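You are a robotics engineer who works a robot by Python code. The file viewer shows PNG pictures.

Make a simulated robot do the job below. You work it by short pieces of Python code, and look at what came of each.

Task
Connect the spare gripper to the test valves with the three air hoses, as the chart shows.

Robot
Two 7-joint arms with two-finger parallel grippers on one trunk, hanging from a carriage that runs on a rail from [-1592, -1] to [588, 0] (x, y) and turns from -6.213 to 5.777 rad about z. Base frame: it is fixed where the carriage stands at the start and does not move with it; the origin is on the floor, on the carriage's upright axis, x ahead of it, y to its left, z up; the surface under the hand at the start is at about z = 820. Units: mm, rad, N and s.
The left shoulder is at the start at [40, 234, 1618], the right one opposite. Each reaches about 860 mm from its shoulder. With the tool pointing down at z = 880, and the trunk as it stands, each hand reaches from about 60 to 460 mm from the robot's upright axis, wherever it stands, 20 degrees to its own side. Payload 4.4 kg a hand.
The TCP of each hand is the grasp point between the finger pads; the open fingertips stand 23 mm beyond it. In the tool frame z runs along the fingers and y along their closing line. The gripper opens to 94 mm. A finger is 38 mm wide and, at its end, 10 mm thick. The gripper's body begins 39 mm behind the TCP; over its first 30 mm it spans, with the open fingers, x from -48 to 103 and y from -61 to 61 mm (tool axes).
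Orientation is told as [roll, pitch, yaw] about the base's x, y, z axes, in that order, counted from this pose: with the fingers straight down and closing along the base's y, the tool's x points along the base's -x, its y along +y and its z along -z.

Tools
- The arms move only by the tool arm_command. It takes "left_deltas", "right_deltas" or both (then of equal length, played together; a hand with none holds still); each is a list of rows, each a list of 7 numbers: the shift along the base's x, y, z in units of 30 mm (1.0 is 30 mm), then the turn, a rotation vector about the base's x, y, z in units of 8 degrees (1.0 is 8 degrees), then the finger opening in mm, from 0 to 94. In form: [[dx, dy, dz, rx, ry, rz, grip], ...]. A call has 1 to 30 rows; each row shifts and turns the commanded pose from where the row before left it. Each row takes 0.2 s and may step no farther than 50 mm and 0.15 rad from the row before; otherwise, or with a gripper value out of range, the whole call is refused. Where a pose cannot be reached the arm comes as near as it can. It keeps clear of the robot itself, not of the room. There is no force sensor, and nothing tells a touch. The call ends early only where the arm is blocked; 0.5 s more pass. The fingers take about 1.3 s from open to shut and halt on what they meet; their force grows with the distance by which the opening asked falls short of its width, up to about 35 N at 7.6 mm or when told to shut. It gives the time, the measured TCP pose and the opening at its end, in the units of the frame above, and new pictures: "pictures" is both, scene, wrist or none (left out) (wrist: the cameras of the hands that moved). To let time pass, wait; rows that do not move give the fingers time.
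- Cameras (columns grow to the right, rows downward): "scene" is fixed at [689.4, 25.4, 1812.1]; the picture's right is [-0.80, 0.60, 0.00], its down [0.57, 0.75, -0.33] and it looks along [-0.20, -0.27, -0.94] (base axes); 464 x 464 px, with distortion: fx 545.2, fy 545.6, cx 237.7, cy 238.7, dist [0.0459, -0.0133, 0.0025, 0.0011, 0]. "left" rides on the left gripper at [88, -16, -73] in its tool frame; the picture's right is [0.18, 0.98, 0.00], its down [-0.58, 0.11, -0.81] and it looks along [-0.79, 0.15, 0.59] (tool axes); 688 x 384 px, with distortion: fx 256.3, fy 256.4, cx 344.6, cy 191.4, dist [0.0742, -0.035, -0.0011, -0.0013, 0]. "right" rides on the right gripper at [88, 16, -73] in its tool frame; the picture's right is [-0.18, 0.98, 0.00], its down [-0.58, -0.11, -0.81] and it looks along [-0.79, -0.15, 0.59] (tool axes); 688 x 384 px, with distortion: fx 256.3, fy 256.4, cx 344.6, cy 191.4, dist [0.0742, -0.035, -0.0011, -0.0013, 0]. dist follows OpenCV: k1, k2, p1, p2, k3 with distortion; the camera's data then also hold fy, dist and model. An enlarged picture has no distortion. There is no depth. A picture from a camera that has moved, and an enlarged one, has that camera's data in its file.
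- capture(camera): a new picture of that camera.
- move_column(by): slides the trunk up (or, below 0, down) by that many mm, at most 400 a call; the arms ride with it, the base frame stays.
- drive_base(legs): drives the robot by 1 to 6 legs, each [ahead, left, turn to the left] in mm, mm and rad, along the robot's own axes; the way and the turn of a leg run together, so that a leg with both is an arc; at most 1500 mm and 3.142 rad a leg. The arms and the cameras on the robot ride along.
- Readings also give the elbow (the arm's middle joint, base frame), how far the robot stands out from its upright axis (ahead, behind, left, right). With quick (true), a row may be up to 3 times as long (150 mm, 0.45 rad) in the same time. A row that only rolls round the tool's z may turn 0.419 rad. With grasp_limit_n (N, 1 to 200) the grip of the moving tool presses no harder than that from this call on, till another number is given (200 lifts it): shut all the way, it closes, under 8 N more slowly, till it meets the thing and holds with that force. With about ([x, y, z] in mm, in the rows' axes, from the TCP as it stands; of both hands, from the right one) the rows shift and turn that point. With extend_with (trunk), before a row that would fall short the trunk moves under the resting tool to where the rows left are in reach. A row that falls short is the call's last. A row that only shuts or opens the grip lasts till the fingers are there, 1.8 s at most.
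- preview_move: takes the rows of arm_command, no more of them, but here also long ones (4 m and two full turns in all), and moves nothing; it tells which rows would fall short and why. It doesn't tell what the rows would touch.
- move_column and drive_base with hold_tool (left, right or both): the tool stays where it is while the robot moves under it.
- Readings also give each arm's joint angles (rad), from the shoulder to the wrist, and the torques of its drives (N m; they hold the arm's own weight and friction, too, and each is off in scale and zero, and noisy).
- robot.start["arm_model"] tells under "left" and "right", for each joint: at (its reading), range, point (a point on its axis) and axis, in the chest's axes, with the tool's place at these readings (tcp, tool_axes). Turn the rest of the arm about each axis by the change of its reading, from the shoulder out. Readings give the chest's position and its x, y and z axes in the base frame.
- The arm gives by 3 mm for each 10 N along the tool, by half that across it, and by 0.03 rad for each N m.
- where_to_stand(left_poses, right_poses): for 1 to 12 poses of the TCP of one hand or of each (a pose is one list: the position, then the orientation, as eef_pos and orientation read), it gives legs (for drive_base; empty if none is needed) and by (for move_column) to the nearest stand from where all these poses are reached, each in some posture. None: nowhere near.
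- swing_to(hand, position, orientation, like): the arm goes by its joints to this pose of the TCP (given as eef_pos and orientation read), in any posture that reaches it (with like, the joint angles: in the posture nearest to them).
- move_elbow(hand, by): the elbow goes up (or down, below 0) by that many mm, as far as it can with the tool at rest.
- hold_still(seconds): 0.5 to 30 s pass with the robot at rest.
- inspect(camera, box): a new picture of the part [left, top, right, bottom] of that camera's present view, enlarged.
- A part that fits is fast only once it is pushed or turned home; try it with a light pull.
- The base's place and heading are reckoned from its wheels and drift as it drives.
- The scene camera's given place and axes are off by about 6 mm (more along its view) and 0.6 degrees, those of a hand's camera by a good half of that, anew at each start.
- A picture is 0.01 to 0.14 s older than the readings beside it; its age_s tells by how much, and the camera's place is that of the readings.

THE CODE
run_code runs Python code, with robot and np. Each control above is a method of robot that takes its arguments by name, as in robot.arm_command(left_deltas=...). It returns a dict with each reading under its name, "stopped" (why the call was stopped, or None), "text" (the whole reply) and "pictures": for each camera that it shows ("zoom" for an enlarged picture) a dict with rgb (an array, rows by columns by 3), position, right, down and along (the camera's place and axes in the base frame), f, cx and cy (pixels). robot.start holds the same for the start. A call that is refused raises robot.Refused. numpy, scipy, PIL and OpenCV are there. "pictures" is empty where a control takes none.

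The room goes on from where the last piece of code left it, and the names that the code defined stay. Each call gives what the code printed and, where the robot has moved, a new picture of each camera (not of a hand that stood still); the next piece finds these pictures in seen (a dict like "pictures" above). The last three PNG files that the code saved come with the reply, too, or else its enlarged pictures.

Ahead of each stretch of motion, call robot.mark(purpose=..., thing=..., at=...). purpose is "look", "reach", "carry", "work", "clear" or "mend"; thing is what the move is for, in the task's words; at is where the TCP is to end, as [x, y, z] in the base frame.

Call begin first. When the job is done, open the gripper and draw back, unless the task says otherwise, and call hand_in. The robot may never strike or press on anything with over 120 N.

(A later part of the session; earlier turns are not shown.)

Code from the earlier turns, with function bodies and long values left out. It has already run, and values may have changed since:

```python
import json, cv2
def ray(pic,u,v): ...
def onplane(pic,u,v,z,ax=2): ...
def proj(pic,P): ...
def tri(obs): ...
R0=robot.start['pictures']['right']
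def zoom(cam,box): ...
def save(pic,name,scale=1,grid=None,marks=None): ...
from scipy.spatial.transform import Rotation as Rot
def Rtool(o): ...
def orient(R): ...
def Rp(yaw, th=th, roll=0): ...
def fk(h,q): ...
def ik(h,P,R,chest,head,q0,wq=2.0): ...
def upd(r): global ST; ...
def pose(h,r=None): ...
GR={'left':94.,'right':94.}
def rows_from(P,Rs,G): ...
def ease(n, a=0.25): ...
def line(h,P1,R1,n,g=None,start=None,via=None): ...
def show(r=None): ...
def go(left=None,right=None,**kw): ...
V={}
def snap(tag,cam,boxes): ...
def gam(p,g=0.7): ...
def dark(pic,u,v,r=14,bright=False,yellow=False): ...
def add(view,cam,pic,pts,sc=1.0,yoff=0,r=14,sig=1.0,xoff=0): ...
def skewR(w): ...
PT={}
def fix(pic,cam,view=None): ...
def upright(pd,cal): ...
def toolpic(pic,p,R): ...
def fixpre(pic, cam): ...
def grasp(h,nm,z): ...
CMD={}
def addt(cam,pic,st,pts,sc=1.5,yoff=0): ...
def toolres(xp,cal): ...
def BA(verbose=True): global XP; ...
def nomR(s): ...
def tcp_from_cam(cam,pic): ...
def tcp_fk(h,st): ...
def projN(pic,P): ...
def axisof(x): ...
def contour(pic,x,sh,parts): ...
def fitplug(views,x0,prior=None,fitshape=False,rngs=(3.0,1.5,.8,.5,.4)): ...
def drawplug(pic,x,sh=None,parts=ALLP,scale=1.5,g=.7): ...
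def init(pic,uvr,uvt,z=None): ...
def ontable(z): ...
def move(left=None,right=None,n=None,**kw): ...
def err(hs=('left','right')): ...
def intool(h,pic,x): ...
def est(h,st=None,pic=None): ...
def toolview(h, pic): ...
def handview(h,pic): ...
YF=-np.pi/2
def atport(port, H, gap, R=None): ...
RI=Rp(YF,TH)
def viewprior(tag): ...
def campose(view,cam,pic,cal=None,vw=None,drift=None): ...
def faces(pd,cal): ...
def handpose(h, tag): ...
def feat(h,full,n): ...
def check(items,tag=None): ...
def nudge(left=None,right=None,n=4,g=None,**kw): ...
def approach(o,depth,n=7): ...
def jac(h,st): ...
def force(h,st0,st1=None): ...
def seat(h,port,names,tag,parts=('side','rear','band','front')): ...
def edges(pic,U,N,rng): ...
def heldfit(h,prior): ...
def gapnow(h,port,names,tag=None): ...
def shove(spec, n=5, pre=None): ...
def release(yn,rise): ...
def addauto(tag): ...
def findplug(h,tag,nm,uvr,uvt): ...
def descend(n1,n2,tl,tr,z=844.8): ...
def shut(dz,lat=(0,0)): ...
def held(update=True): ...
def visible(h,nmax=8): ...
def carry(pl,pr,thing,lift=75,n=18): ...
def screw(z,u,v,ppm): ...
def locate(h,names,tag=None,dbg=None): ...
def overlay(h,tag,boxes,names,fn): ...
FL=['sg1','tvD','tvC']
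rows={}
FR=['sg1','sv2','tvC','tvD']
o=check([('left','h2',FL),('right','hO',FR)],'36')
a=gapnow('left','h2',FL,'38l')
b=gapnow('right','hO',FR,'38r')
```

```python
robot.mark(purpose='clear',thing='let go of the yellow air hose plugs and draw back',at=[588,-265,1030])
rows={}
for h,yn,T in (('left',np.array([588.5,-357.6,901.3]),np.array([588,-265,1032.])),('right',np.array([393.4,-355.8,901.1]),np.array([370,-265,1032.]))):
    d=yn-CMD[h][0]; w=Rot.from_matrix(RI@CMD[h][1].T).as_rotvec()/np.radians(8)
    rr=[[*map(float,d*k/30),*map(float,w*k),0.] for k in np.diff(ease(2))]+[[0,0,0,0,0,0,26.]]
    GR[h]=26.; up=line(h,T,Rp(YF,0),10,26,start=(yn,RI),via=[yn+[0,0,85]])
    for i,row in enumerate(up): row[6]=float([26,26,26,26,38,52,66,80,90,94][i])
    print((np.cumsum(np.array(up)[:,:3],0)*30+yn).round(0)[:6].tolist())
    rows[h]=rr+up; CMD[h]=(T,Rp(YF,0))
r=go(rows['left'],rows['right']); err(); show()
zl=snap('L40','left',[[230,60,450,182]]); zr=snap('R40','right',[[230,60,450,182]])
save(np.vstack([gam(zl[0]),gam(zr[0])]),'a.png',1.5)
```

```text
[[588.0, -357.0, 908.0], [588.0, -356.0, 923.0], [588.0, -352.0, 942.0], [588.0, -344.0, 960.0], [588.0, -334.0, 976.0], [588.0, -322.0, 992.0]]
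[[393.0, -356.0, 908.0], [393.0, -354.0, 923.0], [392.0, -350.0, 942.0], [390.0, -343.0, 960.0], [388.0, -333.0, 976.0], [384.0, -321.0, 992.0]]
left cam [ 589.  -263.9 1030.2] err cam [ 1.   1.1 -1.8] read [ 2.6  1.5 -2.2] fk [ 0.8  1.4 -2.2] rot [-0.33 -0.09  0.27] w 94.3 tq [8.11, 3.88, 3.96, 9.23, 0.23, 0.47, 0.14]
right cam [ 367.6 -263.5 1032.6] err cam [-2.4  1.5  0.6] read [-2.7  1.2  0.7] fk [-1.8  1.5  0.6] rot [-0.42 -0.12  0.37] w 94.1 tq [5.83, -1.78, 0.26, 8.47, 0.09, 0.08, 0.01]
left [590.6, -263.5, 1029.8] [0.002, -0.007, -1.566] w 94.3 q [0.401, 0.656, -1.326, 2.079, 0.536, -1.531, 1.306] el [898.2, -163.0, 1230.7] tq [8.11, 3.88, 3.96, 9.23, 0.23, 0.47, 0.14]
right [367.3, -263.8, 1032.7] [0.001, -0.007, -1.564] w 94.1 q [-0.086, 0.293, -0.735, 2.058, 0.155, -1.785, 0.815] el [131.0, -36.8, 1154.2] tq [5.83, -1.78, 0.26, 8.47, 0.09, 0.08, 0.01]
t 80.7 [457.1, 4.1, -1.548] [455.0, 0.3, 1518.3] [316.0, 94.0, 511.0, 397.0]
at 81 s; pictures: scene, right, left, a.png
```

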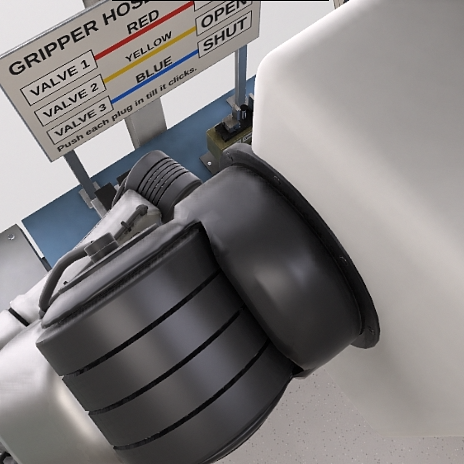

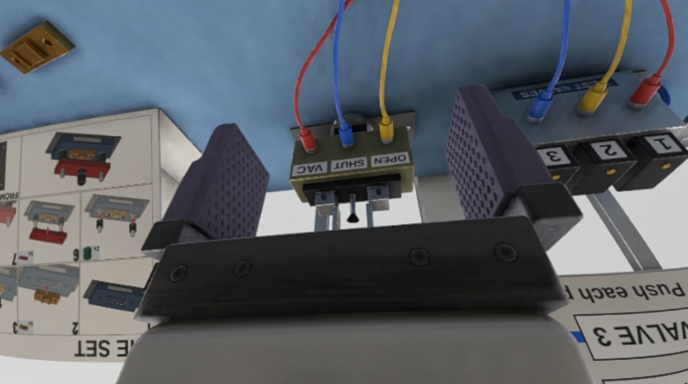

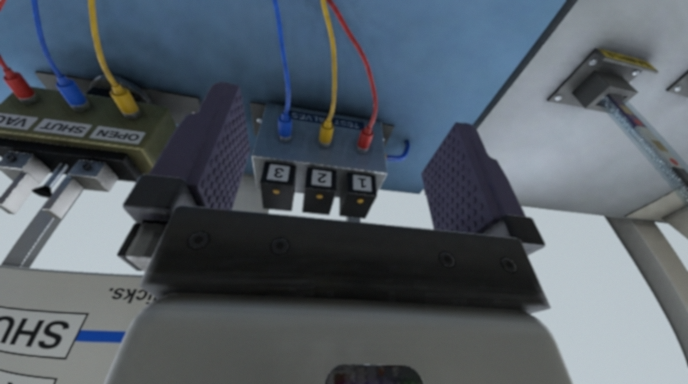

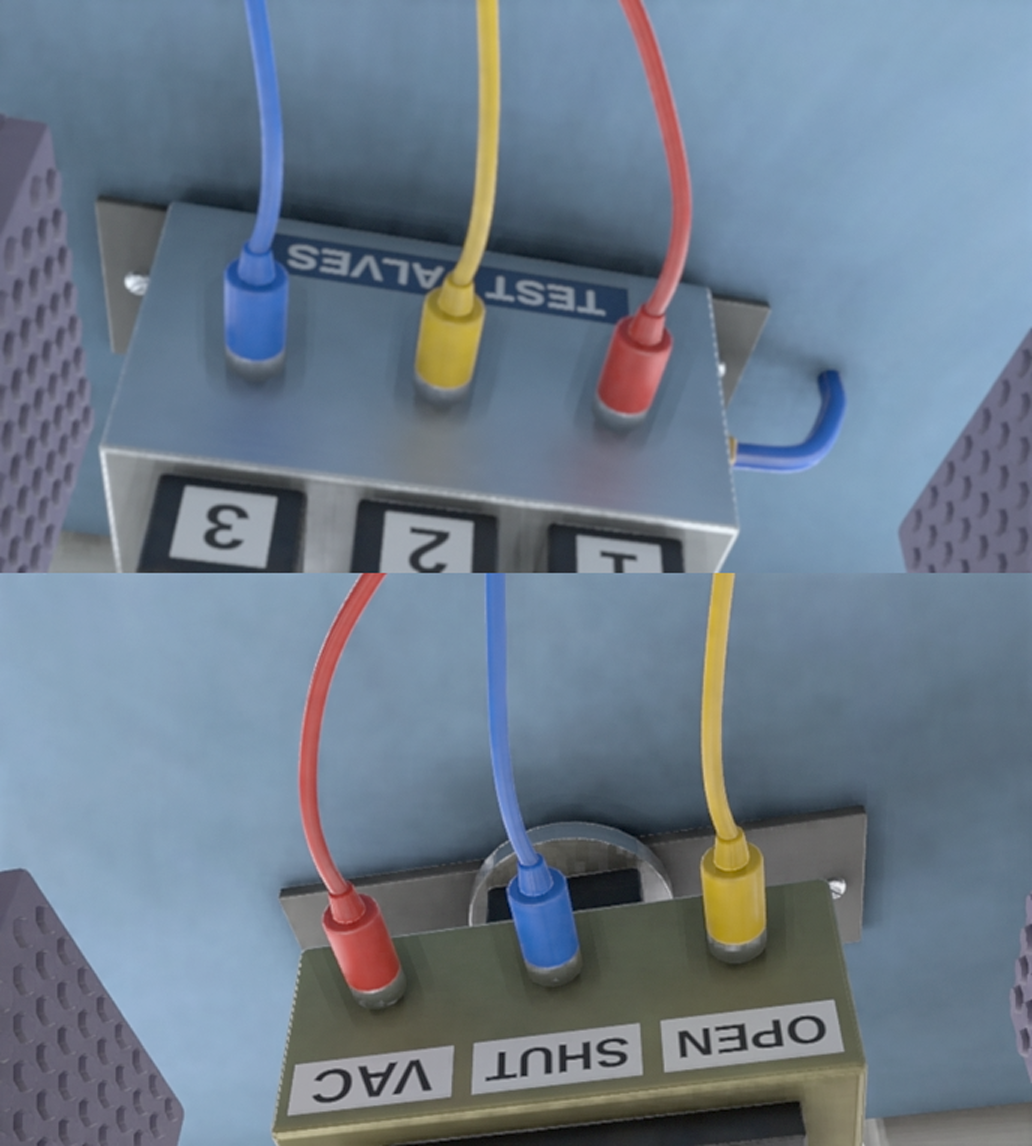

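```python
dbg=[]
locate('left',['tvA','l1a','l1b','l2a','l2b','l3a','l3b','l3d','lOa','lOb','lSa','lSb','lVa','lVb'],'L40',dbg)
locate('right',['lOa','lOb','lSa','lSb','lVa','lVb','lVc','lVd','tvD','tvC','l3b','l2a','l2b','l1a'],'R40',dbg)
tiles=[]
for port in ('h1','h2','h3','hO','hS','hV'):
    p=PT[port]; vs=[]
    for h,tag in (('left','L40'),('right','R40')):
        uv=proj(fix(V[tag]['full'],h,tag),p+[0,13,0]); l=int(np.clip(uv[0]-57,0,573)); t=int(np.clip(uv[1]-32,0,320))
        vs.append((fix(zoom(h,[l,t,l+115,t+64]),h,tag),('side','rear','band')))
    x,_,e=fitplug(vs,np.r_[p+[0,.5,0],YF,0],lambda q:[(q[0]-p[0])/.2,(q[2]-p[2])/.1,(q[3]-YF)/.02,q[4]/.01],rngs=(1.5,1,.6,.4))
    print(port,(x[:3]-p).round(2),np.degrees(x[3:]).round(1),round(e,2))
    z=vs[1][0] if port[1] in '123' else vs[0][0]; u=projN(z,p+[0,13,0])[0]; im=cv2.copyMakeBorder(drawplug(z,x,parts=('side','rear','band','front'),scale=1),200,200,200,200,cv2.BORDER_CONSTANT)
    tiles.append(im[int(u[1])+30:int(u[1])+370,int(u[0])+30:int(u[0])+370])
save(np.vstack([np.hstack(tiles[:3]),np.hstack(tiles[3:])]),'a.png')
save(zoom('scene',[0,0,270,200]),'b.png',1.5)
save(np.rot90(R0['rgb'],2),'c.png')
```

```text
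left loc res [-0.1  0.1 -1.7 -0.2 -0.1 -0.2 -0.8  0.9 -0.2  0.   0.7 -0.3  0.4 -0.3  1.1 -0.2 -0.3 -0.3  0.4 -0.1 -1.8 -0.4  1.7 -0.  -1.2 -0.1  0.8  0.6] shift [-0.2  -0.08 -1.07] sd [0.27 0.27 0.26]
right loc res [ 0.1 -0.3  0.4 -0.2 -0.8  0.3  1.5 -0.3 -0.1  0.1  0.9  0.3 -0.3  0.5 -0.5  0.4  0.4  0.2 -0.3 -0.2  0.  -0.8  0.1  0.3  0.4 -0.4 -3.8  0.3] shift [ 0.55 -0.64 -0.04] sd [0.29 0.25 0.26]
h1 [ 0.28  0.46 -0.13] [-89.3   0.4] 0.54
h2 [ 0.04  0.62 -0.01] [-89.6   0.3] 0.4
h3 [ 0.07  0.57 -0.06] [-90.2   0.4] 0.48
hO [0.04 0.42 0.11] [-89.4  -0.6] 0.42
hS [-0.06  0.15 -0.05] [-90.1   0.8] 0.48
hV [-0.14  0.2  -0.04] [-90.3  -0.3] 0.55
at 81 s; pictures: a.png, b.png, c.png
```

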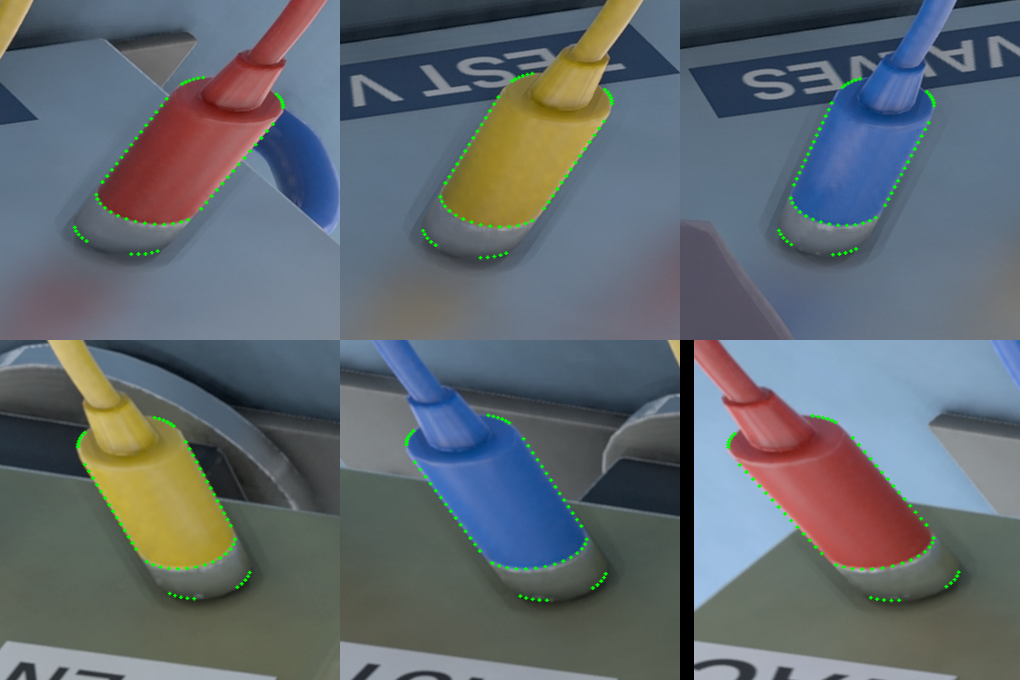

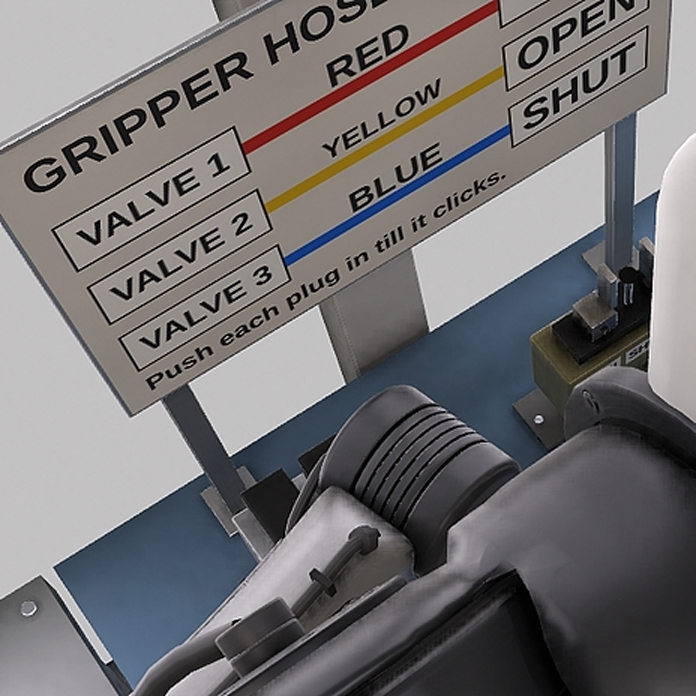

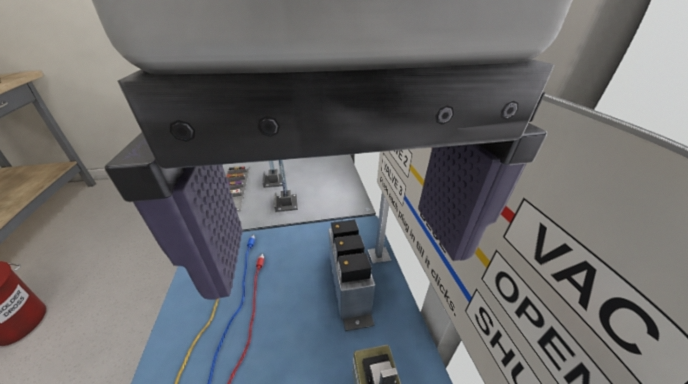

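Request:
hand_in()

```text
Handed in.
```

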